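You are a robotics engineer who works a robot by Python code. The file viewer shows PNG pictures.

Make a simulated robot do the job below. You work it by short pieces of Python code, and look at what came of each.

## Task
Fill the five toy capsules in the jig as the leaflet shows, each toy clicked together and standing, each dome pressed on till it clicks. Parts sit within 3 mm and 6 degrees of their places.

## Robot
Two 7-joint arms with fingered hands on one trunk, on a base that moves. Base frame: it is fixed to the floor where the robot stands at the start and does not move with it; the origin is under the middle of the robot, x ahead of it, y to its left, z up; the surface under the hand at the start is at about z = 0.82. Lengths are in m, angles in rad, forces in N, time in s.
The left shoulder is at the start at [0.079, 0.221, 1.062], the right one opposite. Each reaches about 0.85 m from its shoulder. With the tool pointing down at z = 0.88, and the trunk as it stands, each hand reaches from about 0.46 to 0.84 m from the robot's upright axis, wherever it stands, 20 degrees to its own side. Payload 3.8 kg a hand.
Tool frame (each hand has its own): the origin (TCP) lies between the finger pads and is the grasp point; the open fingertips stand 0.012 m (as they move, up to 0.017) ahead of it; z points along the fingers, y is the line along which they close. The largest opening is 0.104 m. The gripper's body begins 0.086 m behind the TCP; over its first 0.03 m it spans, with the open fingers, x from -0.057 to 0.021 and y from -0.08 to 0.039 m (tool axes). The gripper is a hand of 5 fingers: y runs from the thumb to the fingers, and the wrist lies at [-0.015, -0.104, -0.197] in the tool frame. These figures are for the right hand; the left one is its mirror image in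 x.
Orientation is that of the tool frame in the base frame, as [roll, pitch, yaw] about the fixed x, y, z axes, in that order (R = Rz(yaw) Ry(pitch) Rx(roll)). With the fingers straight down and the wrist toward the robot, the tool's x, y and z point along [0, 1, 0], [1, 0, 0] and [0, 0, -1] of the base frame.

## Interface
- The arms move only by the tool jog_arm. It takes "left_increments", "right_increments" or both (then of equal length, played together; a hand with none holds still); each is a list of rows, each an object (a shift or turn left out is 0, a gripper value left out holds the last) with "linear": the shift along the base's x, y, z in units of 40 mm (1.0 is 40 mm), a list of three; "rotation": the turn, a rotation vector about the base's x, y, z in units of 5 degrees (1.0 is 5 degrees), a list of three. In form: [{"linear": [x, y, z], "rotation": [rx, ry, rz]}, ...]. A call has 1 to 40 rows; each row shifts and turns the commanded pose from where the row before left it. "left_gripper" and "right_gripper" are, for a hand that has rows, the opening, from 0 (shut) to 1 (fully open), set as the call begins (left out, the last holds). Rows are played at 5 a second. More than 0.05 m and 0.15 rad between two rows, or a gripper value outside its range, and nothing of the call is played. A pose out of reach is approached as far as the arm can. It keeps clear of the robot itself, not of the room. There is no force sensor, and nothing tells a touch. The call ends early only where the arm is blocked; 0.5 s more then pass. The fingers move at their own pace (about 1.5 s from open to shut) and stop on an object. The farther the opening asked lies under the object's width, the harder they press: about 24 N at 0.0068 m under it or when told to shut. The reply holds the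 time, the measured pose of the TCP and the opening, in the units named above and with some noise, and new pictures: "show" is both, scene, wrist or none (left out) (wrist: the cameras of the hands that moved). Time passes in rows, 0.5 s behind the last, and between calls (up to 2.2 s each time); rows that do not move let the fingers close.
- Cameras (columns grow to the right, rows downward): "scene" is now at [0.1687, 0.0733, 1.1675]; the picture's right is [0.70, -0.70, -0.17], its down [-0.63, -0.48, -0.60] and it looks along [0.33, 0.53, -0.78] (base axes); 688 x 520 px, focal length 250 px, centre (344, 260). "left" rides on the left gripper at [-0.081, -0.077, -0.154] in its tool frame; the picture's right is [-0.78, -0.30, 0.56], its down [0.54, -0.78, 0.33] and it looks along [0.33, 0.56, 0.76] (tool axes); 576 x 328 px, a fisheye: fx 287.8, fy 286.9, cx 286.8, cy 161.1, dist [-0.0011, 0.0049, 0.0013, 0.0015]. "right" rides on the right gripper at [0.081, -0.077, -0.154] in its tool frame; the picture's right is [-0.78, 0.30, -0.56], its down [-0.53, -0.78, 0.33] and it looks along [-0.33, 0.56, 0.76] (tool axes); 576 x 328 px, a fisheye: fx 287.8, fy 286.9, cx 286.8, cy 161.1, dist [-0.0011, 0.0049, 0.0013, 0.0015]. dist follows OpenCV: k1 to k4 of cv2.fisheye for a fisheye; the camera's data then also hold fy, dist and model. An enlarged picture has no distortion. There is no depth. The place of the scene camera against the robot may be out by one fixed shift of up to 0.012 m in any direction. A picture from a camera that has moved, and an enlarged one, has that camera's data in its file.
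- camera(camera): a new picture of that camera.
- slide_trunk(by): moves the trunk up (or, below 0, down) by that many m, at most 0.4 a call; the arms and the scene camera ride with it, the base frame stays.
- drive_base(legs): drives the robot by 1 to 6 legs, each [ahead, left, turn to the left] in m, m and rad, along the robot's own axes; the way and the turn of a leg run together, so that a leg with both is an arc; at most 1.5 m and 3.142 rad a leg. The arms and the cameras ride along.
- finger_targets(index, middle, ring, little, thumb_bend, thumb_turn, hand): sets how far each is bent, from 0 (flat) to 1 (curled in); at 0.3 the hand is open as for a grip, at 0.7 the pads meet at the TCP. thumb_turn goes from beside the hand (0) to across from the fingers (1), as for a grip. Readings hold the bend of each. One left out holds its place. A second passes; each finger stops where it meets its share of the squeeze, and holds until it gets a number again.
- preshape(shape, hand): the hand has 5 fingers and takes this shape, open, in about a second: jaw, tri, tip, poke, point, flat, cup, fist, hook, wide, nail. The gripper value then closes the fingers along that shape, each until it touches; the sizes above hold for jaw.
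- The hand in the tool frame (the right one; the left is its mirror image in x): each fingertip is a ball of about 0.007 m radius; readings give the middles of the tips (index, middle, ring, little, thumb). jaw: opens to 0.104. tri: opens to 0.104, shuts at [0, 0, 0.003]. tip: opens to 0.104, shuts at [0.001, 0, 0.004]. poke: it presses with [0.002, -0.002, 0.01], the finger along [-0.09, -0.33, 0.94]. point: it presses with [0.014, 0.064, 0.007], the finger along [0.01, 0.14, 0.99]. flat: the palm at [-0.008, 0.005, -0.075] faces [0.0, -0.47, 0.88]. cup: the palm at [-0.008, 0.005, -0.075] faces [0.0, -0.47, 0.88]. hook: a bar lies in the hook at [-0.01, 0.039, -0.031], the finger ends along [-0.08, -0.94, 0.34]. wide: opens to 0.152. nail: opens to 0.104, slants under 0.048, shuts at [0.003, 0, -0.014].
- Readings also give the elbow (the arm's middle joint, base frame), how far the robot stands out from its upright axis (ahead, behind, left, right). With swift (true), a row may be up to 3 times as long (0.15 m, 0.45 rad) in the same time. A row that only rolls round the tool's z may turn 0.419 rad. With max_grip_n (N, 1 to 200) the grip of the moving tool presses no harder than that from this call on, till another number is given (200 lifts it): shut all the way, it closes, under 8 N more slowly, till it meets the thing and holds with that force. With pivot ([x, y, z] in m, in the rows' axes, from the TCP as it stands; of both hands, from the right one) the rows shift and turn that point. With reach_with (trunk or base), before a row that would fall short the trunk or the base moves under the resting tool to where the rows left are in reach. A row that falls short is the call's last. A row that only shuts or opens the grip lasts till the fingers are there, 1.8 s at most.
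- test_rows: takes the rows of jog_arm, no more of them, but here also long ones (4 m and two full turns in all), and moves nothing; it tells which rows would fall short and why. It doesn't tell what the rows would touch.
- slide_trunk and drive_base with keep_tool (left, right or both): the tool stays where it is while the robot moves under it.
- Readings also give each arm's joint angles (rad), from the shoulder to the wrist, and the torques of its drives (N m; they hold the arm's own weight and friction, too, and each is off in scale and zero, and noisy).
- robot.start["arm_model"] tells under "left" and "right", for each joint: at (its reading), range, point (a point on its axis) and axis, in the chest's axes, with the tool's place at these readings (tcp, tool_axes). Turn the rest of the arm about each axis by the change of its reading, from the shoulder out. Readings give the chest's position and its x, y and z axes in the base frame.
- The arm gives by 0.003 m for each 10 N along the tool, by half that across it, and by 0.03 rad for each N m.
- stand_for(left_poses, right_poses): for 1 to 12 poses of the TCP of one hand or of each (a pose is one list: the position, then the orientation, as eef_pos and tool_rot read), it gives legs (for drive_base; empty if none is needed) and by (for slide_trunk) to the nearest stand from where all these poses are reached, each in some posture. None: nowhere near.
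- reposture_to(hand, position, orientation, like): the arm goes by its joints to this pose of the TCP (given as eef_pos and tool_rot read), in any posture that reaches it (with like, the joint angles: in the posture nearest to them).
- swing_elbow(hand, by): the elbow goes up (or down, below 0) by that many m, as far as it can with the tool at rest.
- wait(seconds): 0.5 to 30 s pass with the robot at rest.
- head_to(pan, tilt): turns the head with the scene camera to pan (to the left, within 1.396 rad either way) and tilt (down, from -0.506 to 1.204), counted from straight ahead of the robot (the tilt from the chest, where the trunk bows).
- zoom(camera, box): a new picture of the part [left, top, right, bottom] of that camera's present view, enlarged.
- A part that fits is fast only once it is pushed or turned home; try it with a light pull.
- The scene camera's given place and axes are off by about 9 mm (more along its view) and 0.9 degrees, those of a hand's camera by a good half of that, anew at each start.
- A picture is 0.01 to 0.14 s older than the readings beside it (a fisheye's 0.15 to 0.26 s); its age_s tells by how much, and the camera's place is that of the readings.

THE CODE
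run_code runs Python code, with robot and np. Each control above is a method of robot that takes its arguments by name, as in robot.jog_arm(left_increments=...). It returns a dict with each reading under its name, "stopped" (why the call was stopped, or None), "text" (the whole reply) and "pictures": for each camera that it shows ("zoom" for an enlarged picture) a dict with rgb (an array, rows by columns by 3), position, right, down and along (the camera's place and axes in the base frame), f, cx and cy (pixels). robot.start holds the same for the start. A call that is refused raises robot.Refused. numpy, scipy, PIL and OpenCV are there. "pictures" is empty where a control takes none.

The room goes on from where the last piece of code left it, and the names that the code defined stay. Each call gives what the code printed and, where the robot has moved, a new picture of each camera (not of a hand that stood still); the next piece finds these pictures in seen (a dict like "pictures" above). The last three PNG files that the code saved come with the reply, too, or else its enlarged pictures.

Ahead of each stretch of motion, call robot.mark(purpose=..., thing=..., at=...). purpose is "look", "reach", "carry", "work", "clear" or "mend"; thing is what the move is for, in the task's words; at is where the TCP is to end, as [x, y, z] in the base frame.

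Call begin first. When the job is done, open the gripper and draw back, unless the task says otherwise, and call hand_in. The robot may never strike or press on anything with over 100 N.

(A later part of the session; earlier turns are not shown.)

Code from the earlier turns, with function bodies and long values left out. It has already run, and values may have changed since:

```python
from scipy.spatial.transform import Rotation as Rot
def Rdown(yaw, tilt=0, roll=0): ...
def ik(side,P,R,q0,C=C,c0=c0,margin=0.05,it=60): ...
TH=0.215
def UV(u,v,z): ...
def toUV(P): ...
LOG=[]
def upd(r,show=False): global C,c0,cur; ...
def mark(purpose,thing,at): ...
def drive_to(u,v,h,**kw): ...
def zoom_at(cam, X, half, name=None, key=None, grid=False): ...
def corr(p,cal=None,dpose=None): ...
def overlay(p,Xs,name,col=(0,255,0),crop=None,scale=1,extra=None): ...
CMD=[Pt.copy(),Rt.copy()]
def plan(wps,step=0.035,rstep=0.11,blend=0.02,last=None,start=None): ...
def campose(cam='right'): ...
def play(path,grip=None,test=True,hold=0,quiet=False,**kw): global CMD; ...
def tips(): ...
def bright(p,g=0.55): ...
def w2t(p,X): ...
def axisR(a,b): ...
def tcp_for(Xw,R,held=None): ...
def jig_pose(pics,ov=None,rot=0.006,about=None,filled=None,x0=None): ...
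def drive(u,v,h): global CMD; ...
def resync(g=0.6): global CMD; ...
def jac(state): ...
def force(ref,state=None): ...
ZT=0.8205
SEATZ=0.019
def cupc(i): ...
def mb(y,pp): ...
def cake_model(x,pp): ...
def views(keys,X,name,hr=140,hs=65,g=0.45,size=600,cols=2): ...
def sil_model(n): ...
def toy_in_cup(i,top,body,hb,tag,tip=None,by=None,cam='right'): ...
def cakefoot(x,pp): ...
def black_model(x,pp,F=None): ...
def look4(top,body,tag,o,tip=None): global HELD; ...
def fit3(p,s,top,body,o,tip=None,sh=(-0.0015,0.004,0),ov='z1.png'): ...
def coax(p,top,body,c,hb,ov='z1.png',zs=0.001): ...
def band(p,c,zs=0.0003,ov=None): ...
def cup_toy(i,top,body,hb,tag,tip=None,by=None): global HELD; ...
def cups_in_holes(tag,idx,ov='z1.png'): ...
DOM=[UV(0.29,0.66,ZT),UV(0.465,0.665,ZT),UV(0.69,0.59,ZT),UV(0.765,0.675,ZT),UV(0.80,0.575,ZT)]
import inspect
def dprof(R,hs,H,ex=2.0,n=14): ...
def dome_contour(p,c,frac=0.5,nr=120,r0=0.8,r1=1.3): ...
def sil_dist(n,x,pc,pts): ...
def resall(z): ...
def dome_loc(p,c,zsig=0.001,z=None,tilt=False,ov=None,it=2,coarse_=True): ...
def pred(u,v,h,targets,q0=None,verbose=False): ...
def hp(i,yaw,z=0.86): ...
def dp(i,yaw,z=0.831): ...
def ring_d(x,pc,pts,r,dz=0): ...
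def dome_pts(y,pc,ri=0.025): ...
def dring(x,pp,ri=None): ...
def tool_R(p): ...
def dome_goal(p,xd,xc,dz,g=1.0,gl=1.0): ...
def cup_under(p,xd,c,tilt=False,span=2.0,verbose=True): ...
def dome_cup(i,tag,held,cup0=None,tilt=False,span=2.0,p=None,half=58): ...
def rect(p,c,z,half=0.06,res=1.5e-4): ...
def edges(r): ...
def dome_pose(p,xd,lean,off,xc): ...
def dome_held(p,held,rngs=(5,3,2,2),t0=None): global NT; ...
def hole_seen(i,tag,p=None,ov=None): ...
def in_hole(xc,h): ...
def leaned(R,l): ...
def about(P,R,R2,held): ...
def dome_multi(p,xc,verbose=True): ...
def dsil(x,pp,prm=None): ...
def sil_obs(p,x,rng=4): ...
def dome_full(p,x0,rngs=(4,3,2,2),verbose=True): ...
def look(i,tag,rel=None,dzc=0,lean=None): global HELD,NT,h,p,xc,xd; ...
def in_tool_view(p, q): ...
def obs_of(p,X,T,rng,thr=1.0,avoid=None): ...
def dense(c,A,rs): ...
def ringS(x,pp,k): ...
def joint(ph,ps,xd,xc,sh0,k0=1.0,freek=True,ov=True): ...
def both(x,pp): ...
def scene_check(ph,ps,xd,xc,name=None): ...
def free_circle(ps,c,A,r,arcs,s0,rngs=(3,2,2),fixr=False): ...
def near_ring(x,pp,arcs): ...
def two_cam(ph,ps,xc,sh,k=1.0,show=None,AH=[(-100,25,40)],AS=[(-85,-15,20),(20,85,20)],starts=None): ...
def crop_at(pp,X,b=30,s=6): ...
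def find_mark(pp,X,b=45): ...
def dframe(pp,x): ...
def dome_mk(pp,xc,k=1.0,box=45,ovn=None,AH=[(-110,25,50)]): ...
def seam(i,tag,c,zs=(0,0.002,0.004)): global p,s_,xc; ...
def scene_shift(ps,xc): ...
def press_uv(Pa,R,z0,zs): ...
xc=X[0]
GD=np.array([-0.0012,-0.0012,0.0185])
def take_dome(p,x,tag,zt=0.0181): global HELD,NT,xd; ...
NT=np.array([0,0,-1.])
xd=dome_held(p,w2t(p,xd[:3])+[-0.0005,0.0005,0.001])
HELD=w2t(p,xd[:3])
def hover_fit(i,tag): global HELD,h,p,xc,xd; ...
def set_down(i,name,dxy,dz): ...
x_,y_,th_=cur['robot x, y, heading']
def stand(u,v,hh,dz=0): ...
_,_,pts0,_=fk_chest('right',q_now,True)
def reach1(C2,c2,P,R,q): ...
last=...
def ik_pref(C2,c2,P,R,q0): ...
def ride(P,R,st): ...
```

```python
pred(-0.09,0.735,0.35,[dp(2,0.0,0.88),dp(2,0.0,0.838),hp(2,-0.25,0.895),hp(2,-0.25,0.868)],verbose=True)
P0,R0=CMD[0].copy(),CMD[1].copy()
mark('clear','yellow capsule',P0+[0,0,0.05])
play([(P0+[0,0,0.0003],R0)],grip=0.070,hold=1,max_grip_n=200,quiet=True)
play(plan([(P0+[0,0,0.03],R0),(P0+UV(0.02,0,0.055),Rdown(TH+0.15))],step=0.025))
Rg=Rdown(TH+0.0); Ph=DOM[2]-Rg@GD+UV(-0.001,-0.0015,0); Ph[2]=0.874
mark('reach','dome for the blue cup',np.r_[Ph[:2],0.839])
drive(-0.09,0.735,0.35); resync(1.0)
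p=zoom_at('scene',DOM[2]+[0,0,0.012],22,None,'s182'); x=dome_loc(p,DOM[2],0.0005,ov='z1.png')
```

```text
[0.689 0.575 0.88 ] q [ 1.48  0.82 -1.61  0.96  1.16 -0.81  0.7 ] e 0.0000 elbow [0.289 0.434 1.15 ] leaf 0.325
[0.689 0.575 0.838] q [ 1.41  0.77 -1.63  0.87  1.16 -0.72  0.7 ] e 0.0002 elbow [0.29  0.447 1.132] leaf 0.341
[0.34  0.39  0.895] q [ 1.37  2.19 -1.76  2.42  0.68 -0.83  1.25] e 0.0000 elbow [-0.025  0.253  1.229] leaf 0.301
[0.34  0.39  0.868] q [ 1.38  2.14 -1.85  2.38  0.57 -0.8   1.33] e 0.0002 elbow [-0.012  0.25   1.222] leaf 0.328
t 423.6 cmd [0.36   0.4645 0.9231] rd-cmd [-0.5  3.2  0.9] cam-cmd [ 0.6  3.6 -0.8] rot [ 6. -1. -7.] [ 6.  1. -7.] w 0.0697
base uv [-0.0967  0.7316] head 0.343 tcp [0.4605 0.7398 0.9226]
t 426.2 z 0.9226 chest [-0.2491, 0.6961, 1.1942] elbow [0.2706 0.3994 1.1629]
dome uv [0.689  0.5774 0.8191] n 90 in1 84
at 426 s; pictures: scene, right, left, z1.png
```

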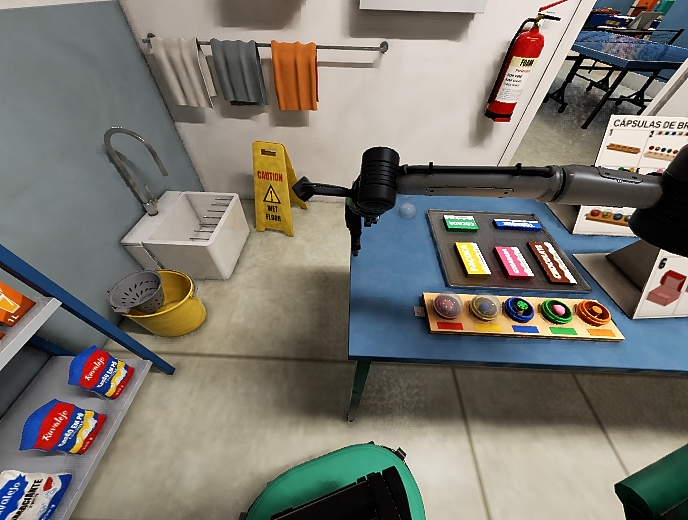

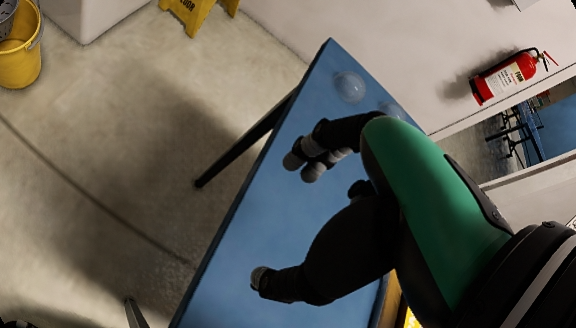

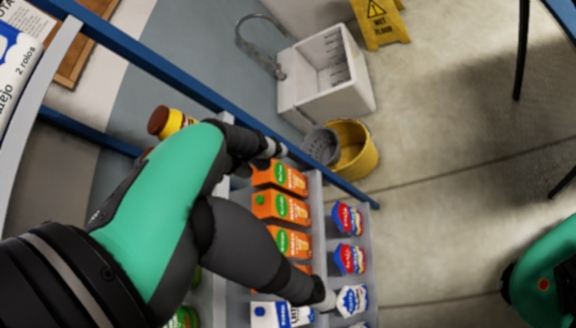

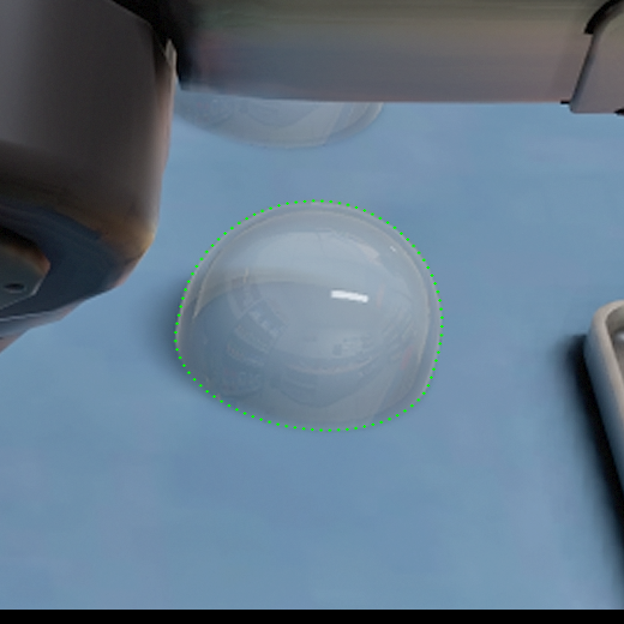

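```python
DOM[2]=UV(0.689,0.575,ZT); Ph=DOM[2]-Rg@GD+UV(-0.002,-0.002,0); Ph[2]=0.873
play(plan([(Ph+UV(-0.05,0.03,0.025),Rg),(Ph,Rg)],step=0.035),hold=2)
p=zoom_at('right',DOM[2]+[0,0,0.01],75,None,'r183'); x=dome_loc(p,DOM[2],0.002,ov='z1.png'); print(cur['right_joint angles'])
```

```text
t 429.5 cmd [0.6882 0.5742 0.873 ] rd-cmd [ 0.3  0.6 -1. ] cam-cmd [ 1.1  0.  -1.8] rot [ 3.  1. -4.] [ 3.  4. -3.] w 0.0697
dome uv [0.6895 0.5746 0.8189] n 90 in1 89 tool [ 0.1  0.4 52.3]
[1.431, 0.782, -1.538, 0.92, 1.127, -0.815, 0.677]
at 429 s; pictures: scene, right, z1.png
```

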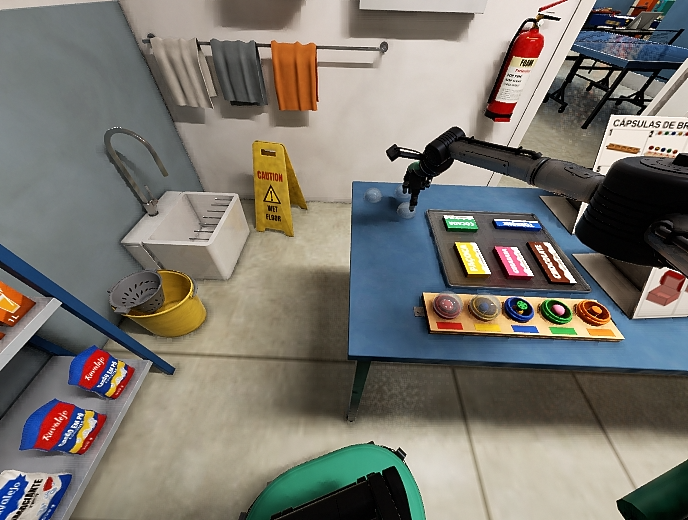

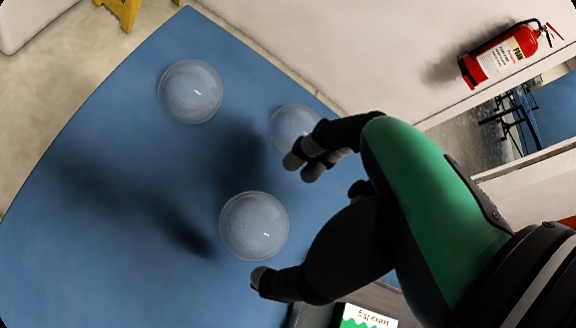

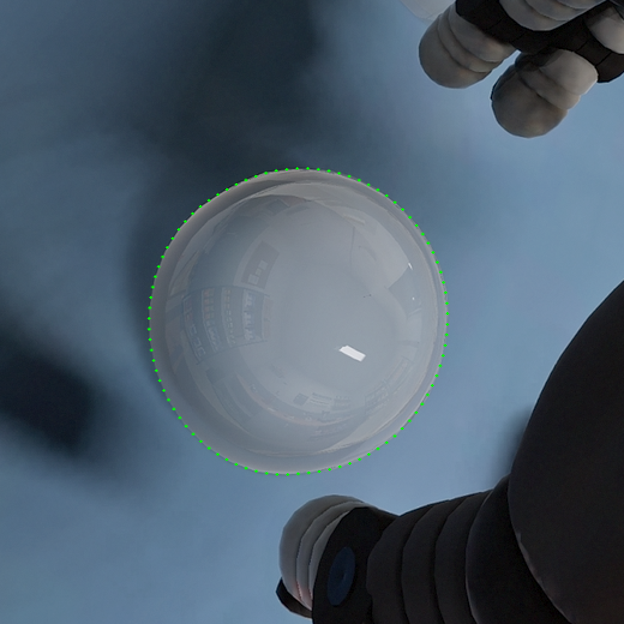

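```python
q=zoom_at('right',DOM[3]+[0,0,0.01],70,None,'r183_d3'); y=dome_loc(q,DOM[3],0.002); DOM[3]=np.r_[y[:2],ZT]
p,x=take_dome(p,x,'184')
```

```text
dome uv [0.7629 0.6742 0.8191] n 90 in1 85 tool [100.   73.5  52.3]
t 430.9 cmd [0.689  0.5757 0.8388] rd-cmd [-0.6  1.5  1.2] cam-cmd [-0.7 -0.1  1. ] rot [ 4.  1. -2.] [ 4.  1. -2.] w 0.0638
dome uv [0.6884 0.5734 0.8212] n 90 in1 79 tool [-2.3  0.1 18.7]
at 431 s; pictures: scene, right, 1908_zoom.png, 1913_zoom.png
```

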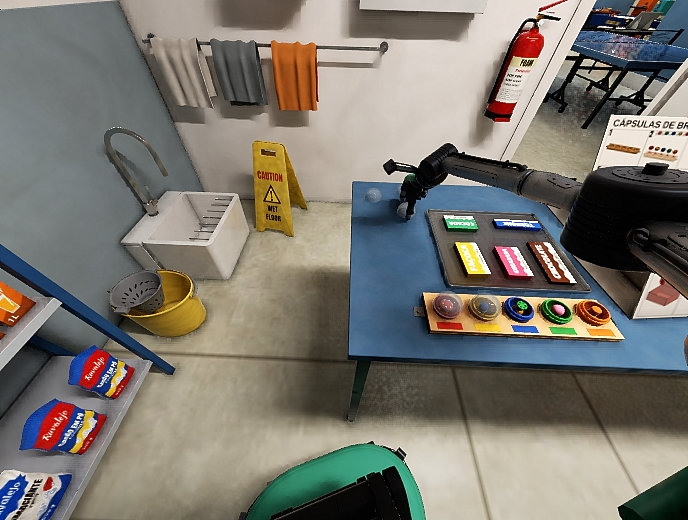

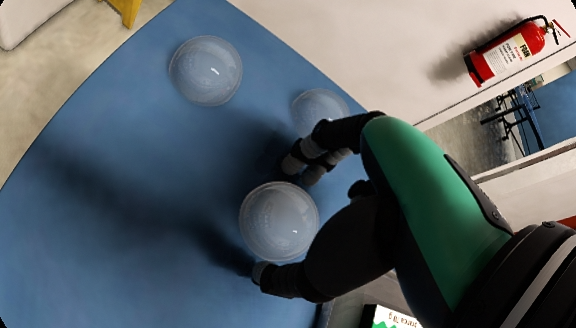

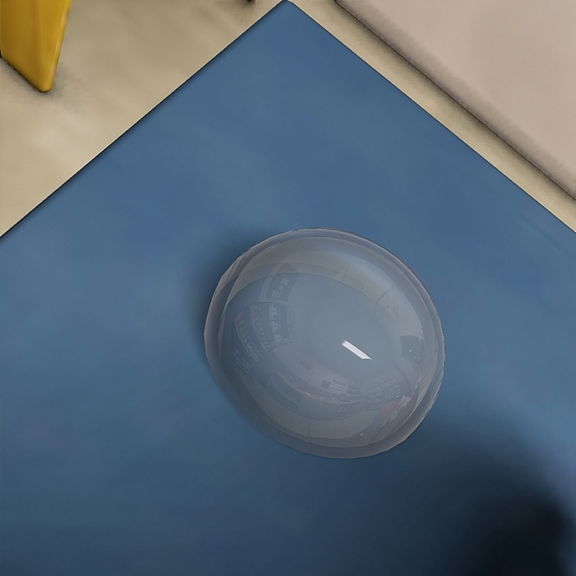

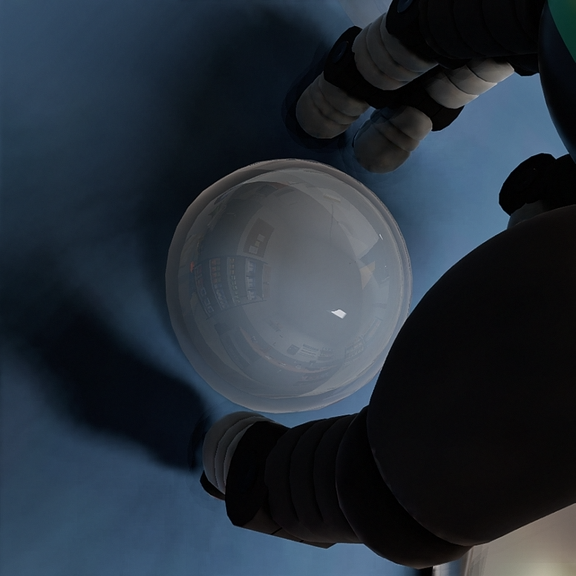

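```python
def grip_lift(i,name,tag,Rp,dz=0.0):
    global p,xd,HELD,NT
    play([(CMD[0]+[0,0,-dz],CMD[1])] if dz else [],grip=0.040,hold=4 if not dz else 3,max_grip_n=7); tips()
    HELD=np.array([-0.0015,-0.0008,0.0183])
    mark('carry','dome to the %s cup'%name,tcp_for(cupc(i)-[0,0,0.006],Rp))
    play([(CMD[0]+[0,0,z],CMD[1]) for z in (0.004,0.012)],hold=1); tips()
    P,R=campose(); p=zoom_at('right',P+R@HELD+[0,0,0.01],62,None,'r'+tag); NT=np.array([0,0,-1.]); xd=dome_held(p,HELD,rngs=(10,6,3,2)); HELD=w2t(p,xd[:3]); overlay(bright(p,0.7),dring(xd,corr(p))[0],'z1.png',scale=1.3)
Rp=Rdown(TH-0.2)
grip_lift(2,'blue','185',Rp,dz=0.0007)
```

```text
t 432.7 cmd [0.689  0.5757 0.8381] rd-cmd [-0.9  0.9  1. ] cam-cmd [ 0.8  1.1 -1.2] rot [ 4.  1. -2.] [ 4.  2. -2.] w 0.0471
tips [[8.7, 29.3, 3.8], [-9.2, 30.4, 4.1], [0.5, -30.0, 3.0]] bend [0.52, 0.51, 1.0, 1.0, 0.52, 1.0]
t 433.6 cmd [0.689  0.5757 0.8501] rd-cmd [ 0.3 -0.1  1.9] cam-cmd [ 0.1 -1.  -0.3] rot [ 3.  1. -4.] [ 4.  4. -4.] w 0.0471
tips [[8.7, 29.3, 3.8], [-9.2, 30.4, 4.1], [0.5, -30.0, 3.0]] bend [0.52, 0.51, 1.0, 1.0, 0.52, 1.0]
dome in 213/240 uv [0.6895 0.5729 0.8317] tool [-1.9   0.41 18.08] lean uv deg [1.4 1.9]
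at 434 s; pictures: scene, right, z1.png
```

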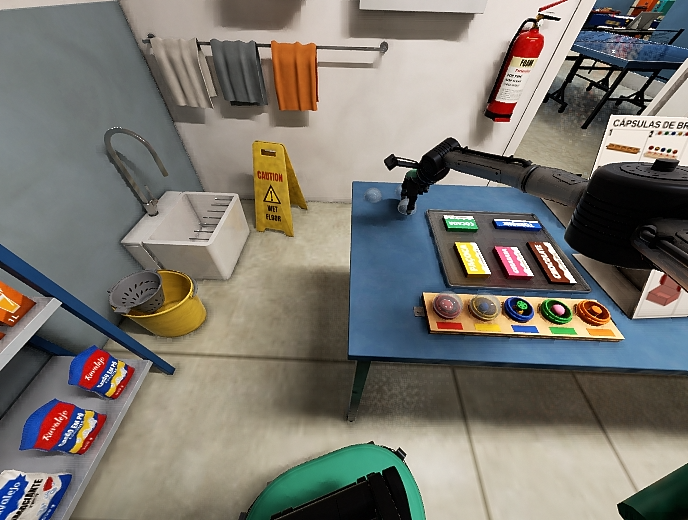

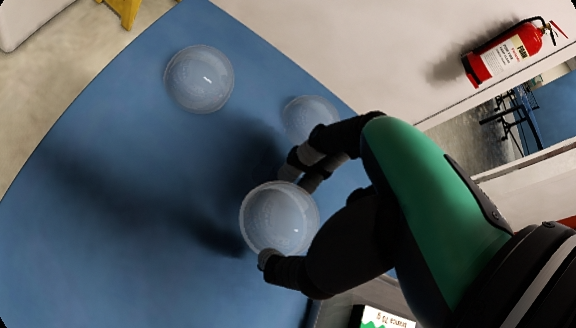

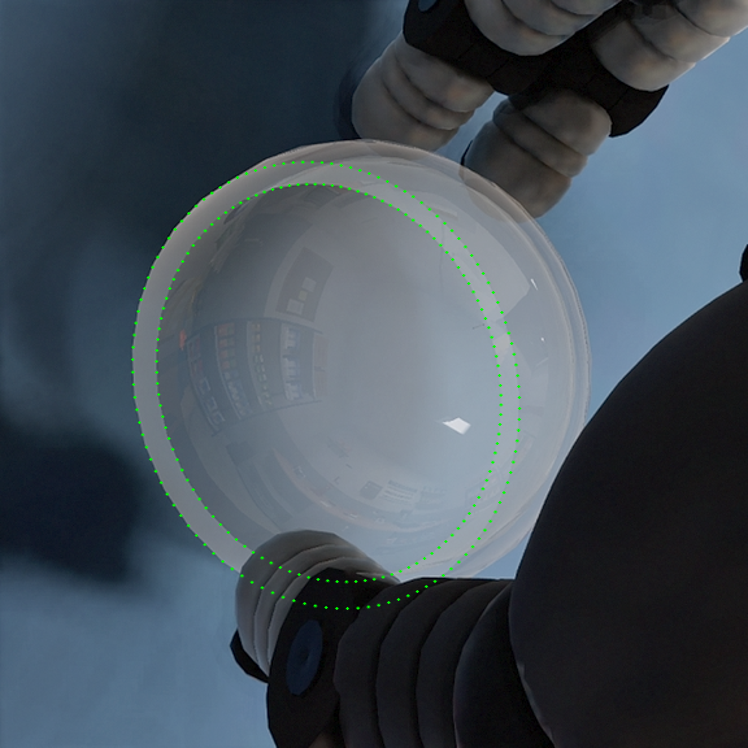

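```python
def levelled(Rp,g=0.85):
    nw=Rp@(tool_R(p).T@axisR(*xd[3:5])[:,2]); return Rot.from_rotvec(g*np.cross(nw,[0,0,1.])).as_matrix()@Rp
Rp=levelled(Rdown(TH-0.2)); cc=cupc(2); Pt=tcp_for(cc+UV(0,0,0.021),Rp); P0=CMD[0].copy()
path=plan([(P0+UV(-0.015,-0.005,0.04),CMD[1]),(UV(0.48,0.43,0.905),Rdown(TH-0.12)),(Pt+UV(0.04,0.004,0.005),Rp),(Pt,Rp)],step=0.032)
play(path,hold=2); print(cur['right_joint angles'])
hover_fit(2,'186')
```

```text
t 437.2 cmd [0.3414 0.3929 0.8946] rd-cmd [0.9 0.7 0.7] cam-cmd [0.7 0.4 0.4] rot [ 7. -1. -1.] [ 7. -1. -2.] w 0.0465
[1.384, 2.185, -1.77, 2.412, 0.691, -0.757, 1.208]
dome in 216/240 uv [0.3426 0.3918 0.8769] tool [-2.06  0.36 18.02] lean uv deg [ 0.1 -0.1]
score 0.90 in 155/180 uv [0.342  0.3911 0.855 ] tool [-3.7 -0.4 39.8] tilt deg [0.  0.1]
cup in 98/180 uv [0.3421 0.3911 0.8548] tool [-3.7  -0.37 40.02] lean [-0.1  0.1]
dome - cup uv mm [ 0.46  0.71 22.06]
jig n 76 med 0.55 shift [ 0. -0. -0.] rot [ 0.  0. -0.]
cup rim - hole [ 1.6  1.1 18.3] cup base - hole [1.7 1.1]
at 437 s; pictures: scene, right, z1.png
```

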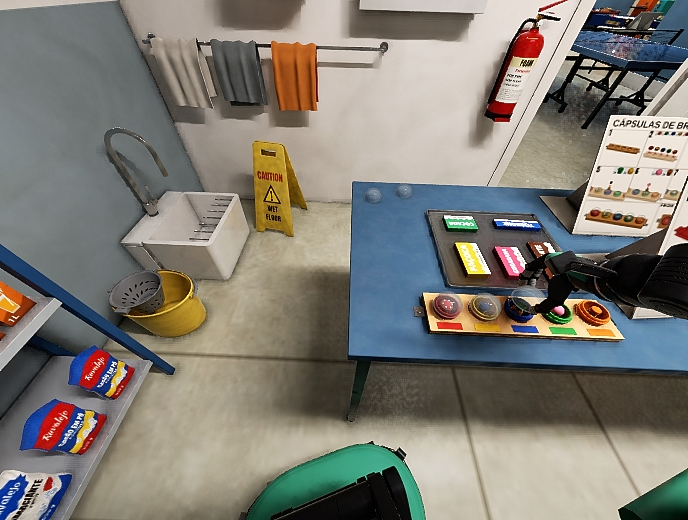

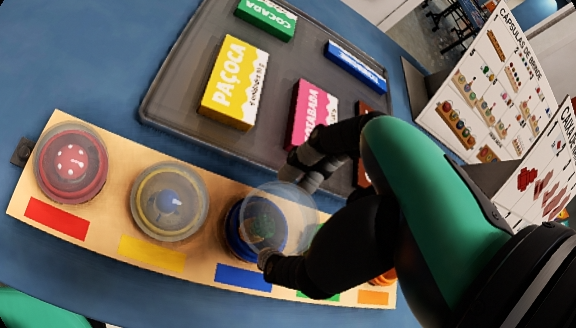

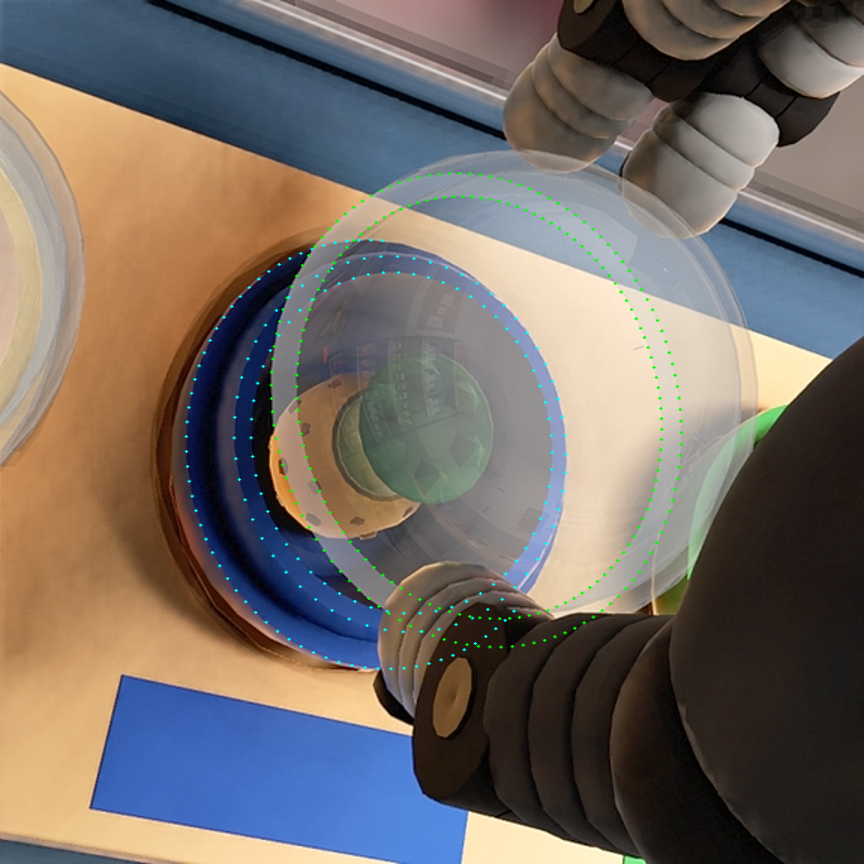

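```python
src=inspect.getsource(jig_pose).replace("-c,0,0,0]\n","-c+3e-4,0,0,0]\n"); exec(src,globals())
P1,R1=dome_goal(p,xd,xc,0.0022,g=0.7,gl=0)
play(plan([(P1+[0,0,0.008],R1),(P1,R1)],step=0.008),hold=2)
REL=np.array([1.5,1.3])
look(2,'187')
```

```text
t 438.6 cmd [0.3411 0.3924 0.8748] rd-cmd [-0.6 -0.4  0.7] cam-cmd [ 0.8 -1.2  0.1] rot [ 7. -1. -1.] [ 8. -2. -1.] w 0.0465
jig n 55 med 0.1 shift [ 1.2 -0.4 -0.6] rot [-0.1  0.7 -0. ]
dome in 214/240 uv [0.3425 0.3897 0.8566] tool [-2.04  0.51 18.27] lean uv deg [ 0.  -0.1]
cup in 101/180 uv [0.3431 0.3907 0.8546] tool [-1.08  0.89 20.28] lean [-0.4  0.1]
dome - cup uv mm [-0.62 -0.94  1.96]
cup rim - hole [ 1.4  1.1 18.7] cup base - hole [1.6 1.1]
at 439 s; pictures: scene, right, z1.png
```

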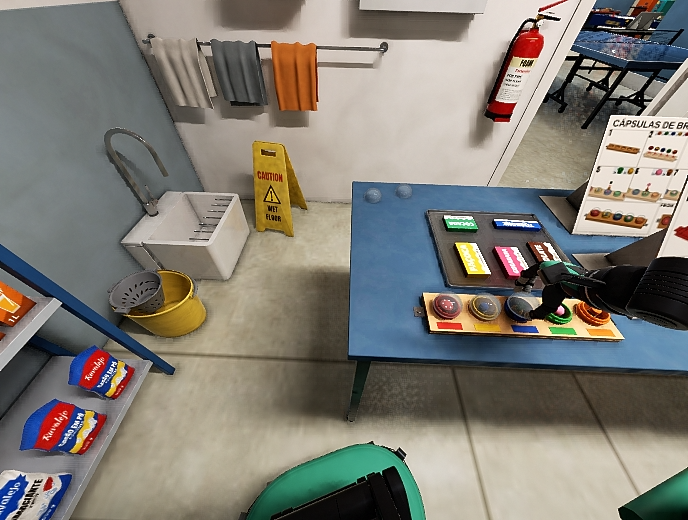

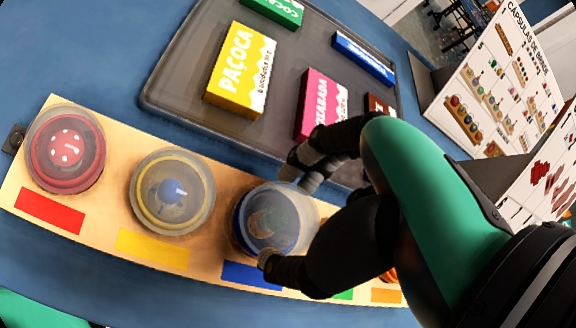

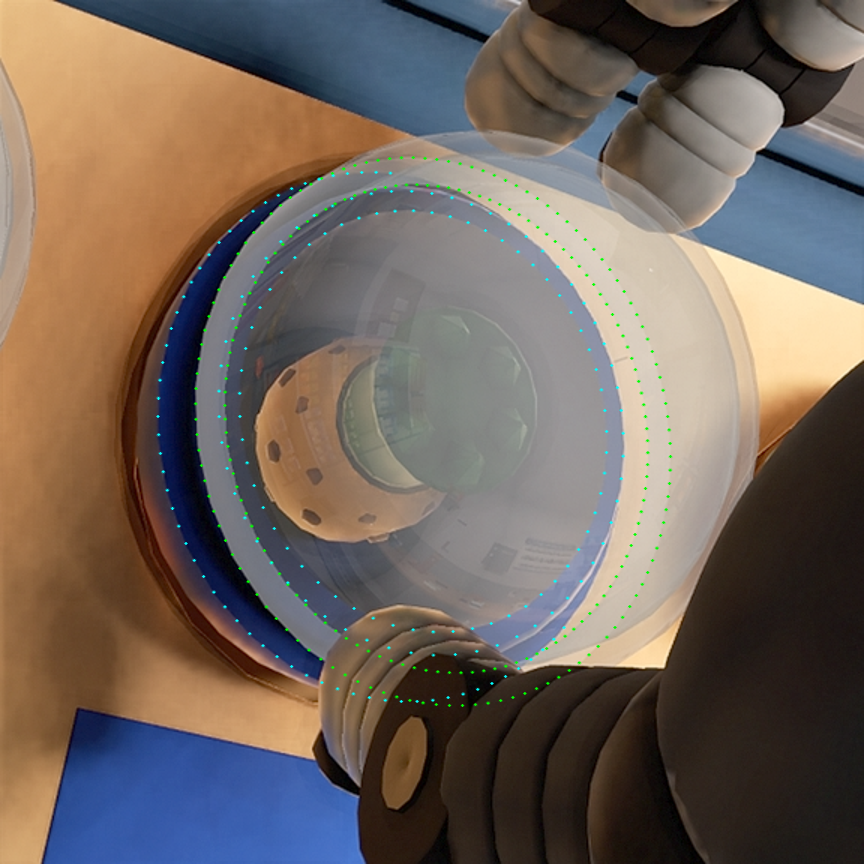

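```python
P0,R0=CMD[0].copy(),CMD[1].copy(); ref0=cur
play([(P0+UV(du,dv,-z)*1e-3,R0) for du,dv,z in ((0.5,0.7,0.8),(0.5,0.7,2.6),(0.5,0.7,4.6),(0.2,0.4,6.5))],hold=2); force(ref0)
h=hole_seen(2,'188')
for x in seam(2,'188',h+UV(*REL,0)*1e-3+[0,0,SEATZ],zs=(0,)): in_hole(x,h)
```

```text
t 439.9 cmd [0.3413 0.3928 0.8683] rd-cmd [-0.6 -0.7  1.2] cam-cmd [ 0.8 -1.1  0.1] rot [ 9. -0. -3.] [ 8. -2. -1.] w 0.0465
dtau [-0.54 -1.08 -0.54  0.17  0.22 -0.17  0.03] force on hand N [ 0.  -0.5  2.4]
jig n 51 med 0.13 shift [ 1.  -0.  -0.4] rot [0.1 0.6 0.8]
cup in 121/180 uv [0.3429 0.3899 0.8551] tool [-2.09  0.83 13.24] lean [-0.3 -0.3]
cup rim - hole [ 1.4  0.  19. ] cup base - hole [1.5 0.2]
at 440 s; pictures: scene, right, a.png, b.png
```

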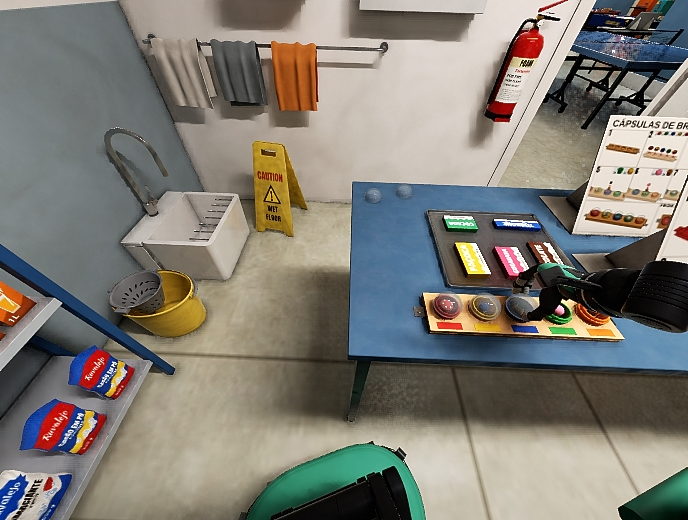

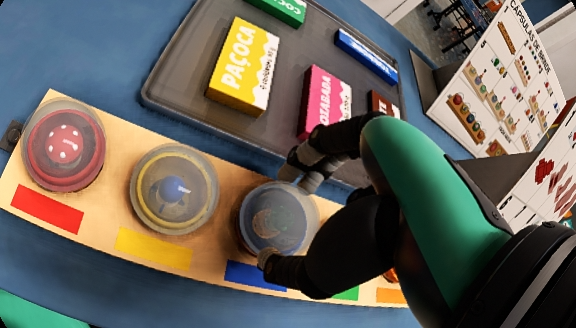

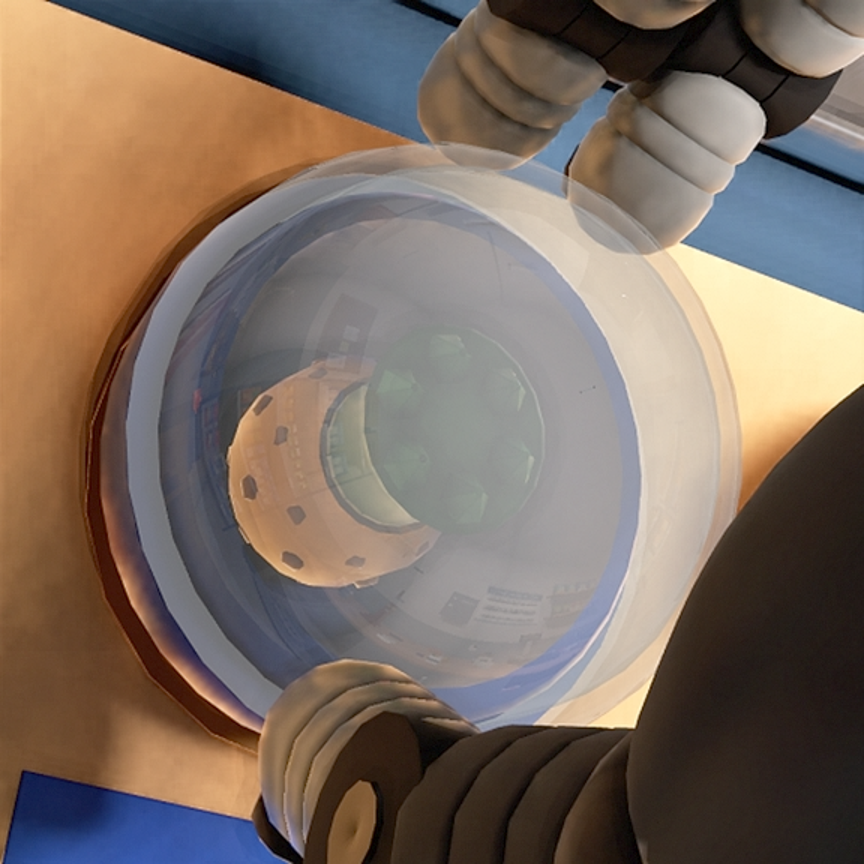

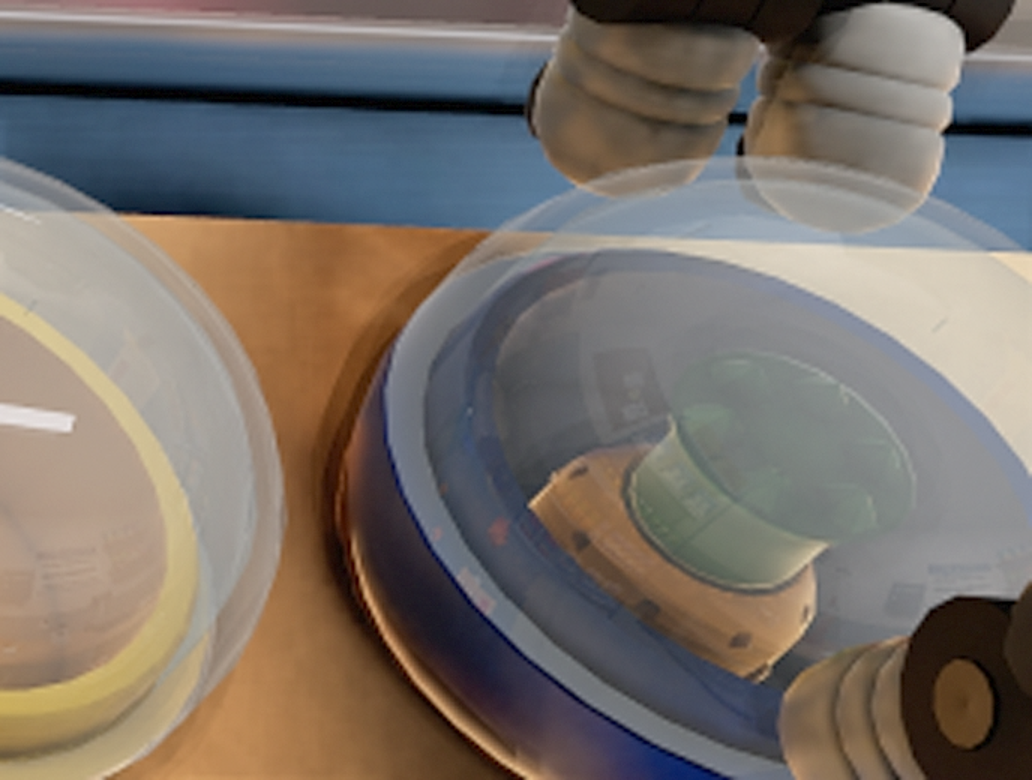

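```python
def st(t): return min(LOG,key=lambda l:abs(l['time_s']-t))
def err(l):
    P=np.array(l['right_eef_pos']); R=Rot.from_euler('xyz',l['right_tool_rot']).as_matrix(); Pc,Rc=l['camtcp']; P0,R0=l['cmd']
    return np.r_[(P+Pc)/2-P0,(Rot.from_matrix(R@R0.T).as_rotvec()+Rot.from_matrix(Rc@R0.T).as_rotvec())/2]
A=[];b=[]
for t0,t1 in ((391.2,393.2),(416.1,417.8),(377.3,382.1),(377.3,381.0),(362.4,376.0),(362.4,370.4)):
    a,c=st(t0),st(t1); J,Cs=jac(c); dt=np.array(c['right_joint torques'])-np.array(a['right_joint torques']); e=err(c)-err(a)
    e=np.r_[Cs.T@e[:3],Cs.T@e[3:]]; W=np.array([1/0.7e-3]*3+[1/2e-3]*3); A.append((J*(-dt))*W[:,None]); b.append(e*W)
A=np.vstack(A); b=np.concatenate(b); c0_=np.array([1/900]*4+[1/250]*3)
cj=np.linalg.lstsq(np.vstack([A,np.diag(1/(0.7*c0_))]),np.r_[b,np.ones(7)/0.7],rcond=None)[0]; print(1/cj,np.std(A@cj-b))
def drift(state=None):
    J,Cs=jac(state or cur); M=Cs@J[:3]@np.diag(cj)@J[:3].T@Cs.T; d=toUV(M@[0,0,1.]); return d[:2]/d[2],1e-3/d[2]
print(drift(st(393.2)),drift(st(417.8)),drift())
```

```text
[   471.2482    747.6039 -27057.3539    372.8862   -523.8729 -10245.1076    361.479 ] 2.213171055831067
(array([0.3695, 0.3129]), np.float64(1.9503702222841486)) (array([0.3975, 0.3826]), np.float64(2.191671905938992)) (array([0.7831, 0.8337]), np.float64(6.641536686915601))
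at 440 s; pictures: none, as the robot has not moved
```

```python
from scipy.optimize import lsq_linear
for cj in (c0_,lsq_linear(np.vstack([A,np.diag(1/(0.3*c0_))]),np.r_[b,np.ones(7)/0.3],bounds=(0.3*c0_,3*c0_)).x):
    print((1/cj).round(0),np.std(A@cj-b).round(2),drift(st(393.2)),drift(st(417.8)),drift())
# presses of the toys, as measured
for l in LOG:
    if 'cmd' in l and 'camtcp' in l and 120<l['time_s']<350:
        e=err(l)
        if e[2]>0.007: print(l['time_s'],toUV(l['cmd'][0]).round(3),(toUV(e[:3])*1e3).round(1),np.round(l['right_joint angles'],2))
```

```text
[900. 900. 900. 900. 250. 250. 250.] 4.37 (array([0.4867, 0.4363]), np.float64(1.935559902371821)) (array([0.5853, 0.4526]), np.float64(2.098312348872803)) (array([0.9889, 0.2166]), np.float64(4.153901280511758))
[ 802.  836. 1611.  671.  833.  833.  270.] 2.7 (array([0.428 , 0.3898]), np.float64(2.288901471557721)) (array([0.5024, 0.4281]), np.float64(2.512330394813583)) (array([0.9024, 0.3205]), np.float64(5.635491963699034))
148.2 [0.766 0.495 0.816] [-0.1 -0.8  9.7] [ 1.23  0.96 -1.39  1.04  0.76 -1.21  1.58]
157.7 [0.764 0.495 0.824] [ 0.7  2.7 10.7] [ 1.26  0.97 -1.42  1.06  0.78 -1.22  1.58]
159.0 [0.763 0.495 0.818] [ 2.8  2.4 15.9] [ 1.26  0.96 -1.41  1.05  0.78 -1.22  1.58]
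204.3 [0.685 0.69  0.83 ] [-0.6  0.4  9.5] [ 1.26  0.55 -1.31  0.99  0.62 -1.52  1.77]
205.1 [0.685 0.691 0.826] [ 0.2  0.6 12.8] [ 1.25  0.55 -1.31  0.99  0.61 -1.51  1.77]
241.6 [ 0.278 -0.061  0.829] [ 1.   1.9 12.4] [ 0.5   2.13 -1.57  1.81  0.58  0.46  0.96]
242.3 [ 0.277 -0.061  0.825] [ 2.5  2.8 15.7] [ 0.5   2.13 -1.57  1.8   0.58  0.46  0.95]
287.6 [0.511 0.562 0.829] [ 2.3 -1.5  8.2] [ 1.34  1.1  -1.68  2.    0.83 -1.77  2.45]
288.7 [0.51  0.563 0.826] [ 2.6 -0.3 10.3] [ 1.34  1.09 -1.68  2.    0.83 -1.77  2.46]
332.4 [0.29  0.1   0.827] [ 1.4 -1.2 12.3] [ 1.28  1.63 -1.7   2.13  0.82 -1.58  2.41]
at 440 s; pictures: none, as the robot has not moved
```

```python
Pa,R0=CMD[0].copy(),CMD[1].copy()
def press_uv(Pa,R,z0,zs,k=(0.2,0.14)): return [(Pa+UV(-k[0]*max(0,z-z0),-k[1]*max(0,z-z0),-z)*1e-3,R) for z in zs]
KD=(0.22,0.03)
mark('work','dome on the blue cup',Pa-[0,0,0.002])
play(press_uv(Pa,R0,0,(1.5,4,7),KD),hold=1,grip=0.034,max_grip_n=15); F=force(ref0); tips()
rate=max(F[2]/7.5,1.5); zmax=float(np.clip(23/rate,7,14)); print(zmax)
if zmax>7.5: play(press_uv(Pa,R0,0,((7+zmax)/2,zmax),KD),hold=2); force(ref0); tips()
h=hole_seen(2,'189')
for x in seam(2,'189',h+UV(1.2,0,0)*1e-3+[0,0,SEATZ],zs=(0,)): in_hole(x,h)
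```

```text
t 440.8 cmd [0.3398 0.3926 0.8613] rd-cmd [2.8 0.6 5.7] cam-cmd [2.  0.1 5.4] rot [ 7. -6.  1.] [ 7. -7. -0.] w 0.0451
dtau [-4.   -2.11 -5.24  0.17  1.39 -0.44 -0.06] force on hand N [ 1.1 -2.5 15.3]
tips [[9.0, 29.5, 3.8], [-8.4, 30.1, 3.4], [0.3, -29.3, 3.6]] bend [0.53, 0.52, 1.0, 1.0, 0.53, 1.0]
11.263175537046525
t 441.9 cmd [0.3388 0.3924 0.857 ] rd-cmd [2.7 0.6 9.2] cam-cmd [2.1 0.2 9.4] rot [  6. -13.  -4.] [  3. -14.  -3.] w 0.0451
dtau [-5.74 -3.05 -8.16 -0.55  1.73 -0.7  -0.01] force on hand N [-1.3 -3.1 24.8]
tips [[9.0, 29.5, 3.8], [-9.4, 30.8, 4.3], [0.3, -29.3, 3.6]] bend [0.53, 0.52, 1.0, 1.0, 0.53, 1.0]
jig n 46 med 0.11 shift [0.8 0.  0.7] rot [0.2 0.6 0.5]
cup in 110/180 uv [0.3416 0.3904 0.8557] tool [-2.45  0.77 10.64] lean [-0.9  0.1]
cup rim - hole [ 0.3  0.5 18.5] cup base - hole [0.7 0.4]
at 442 s; pictures: scene, right, a.png, b.png
```

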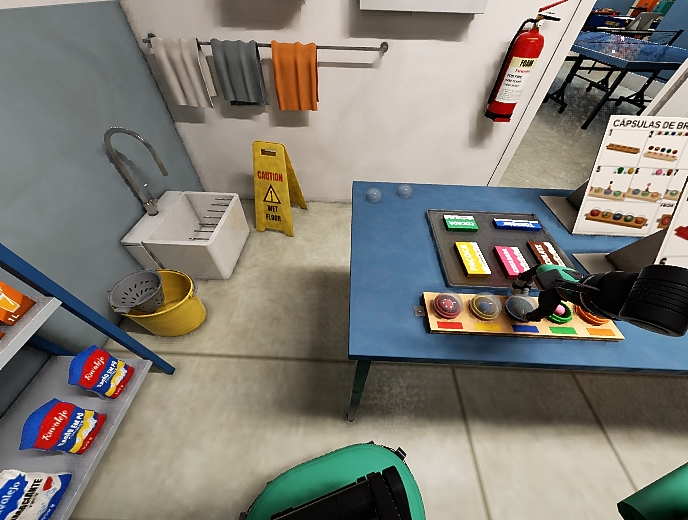

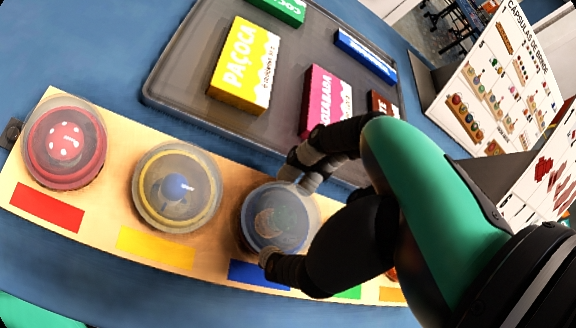

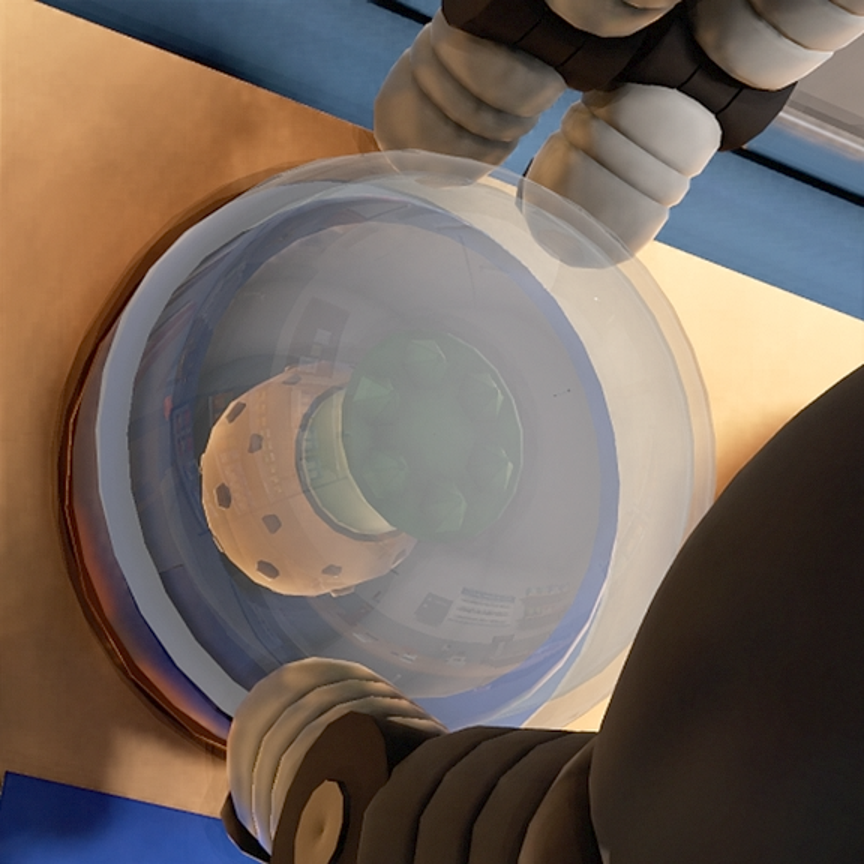

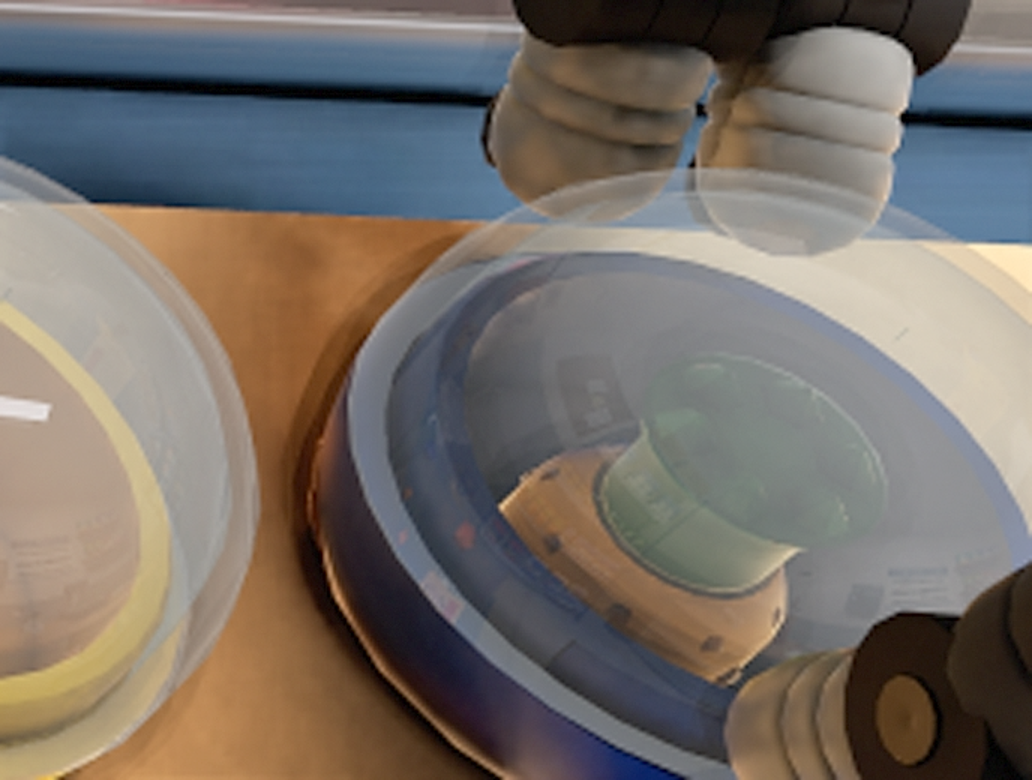

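```python
mark('work','dome on the blue cup (pull test)',Pa+[0,0,0.004])
path=[(Pa+UV(du,dv,dz)*1e-3,R0) for du,dv,dz in ((-1.8,-0.2,-7),(-1.2,-0.1,-2.5),(-1.0,0,1),(-1.0,0,4))]
play(path,hold=2,grip=0.040,max_grip_n=7); force(ref0); tips()
h=hole_seen(2,'190')
for x in seam(2,'190',h+UV(0.3,0.2,0)*1e-3+[0,0,SEATZ],zs=(0,0.003)): in_hole(x,h)
```

```text
t 443.2 cmd [0.3403 0.3928 0.8723] rd-cmd [-0.8  0.3  1.5] cam-cmd [-0.1 -0.4  1.8] rot [ 7. -2. -8.] [ 6. -3. -8.] w 0.0437
dtau [-0.54 -0.42  0.09  0.32 -0.04 -0.02  0.01] force on hand N [ 0.3 -0.2 -0.3]
tips [[9.0, 29.5, 3.8], [-8.3, 31.3, 3.5], [0.4, -30.2, 2.5]] bend [0.53, 0.52, 1.0, 1.0, 0.54, 1.0]
jig n 56 med 0.08 shift [0.6 0.3 1.1] rot [0.1 9.2 0.1]
cup in 63/180 uv [0.3413 0.3895 0.8578] tool [-3.2   1.34 16.24] lean [ 0.7 -1.5]
cup in 115/180 uv [0.3402 0.3903 0.8614] tool [-2.57  0.22 12.61] lean [-1.1  0.1]
cup rim - hole [ 0.2 -0.7 20.2] cup base - hole [-0.1  0. ]
cup rim - hole [-0.9  0.  23.8] cup base - hole [-0.4  0. ]
at 443 s; pictures: scene, right, a.png, b.png
```

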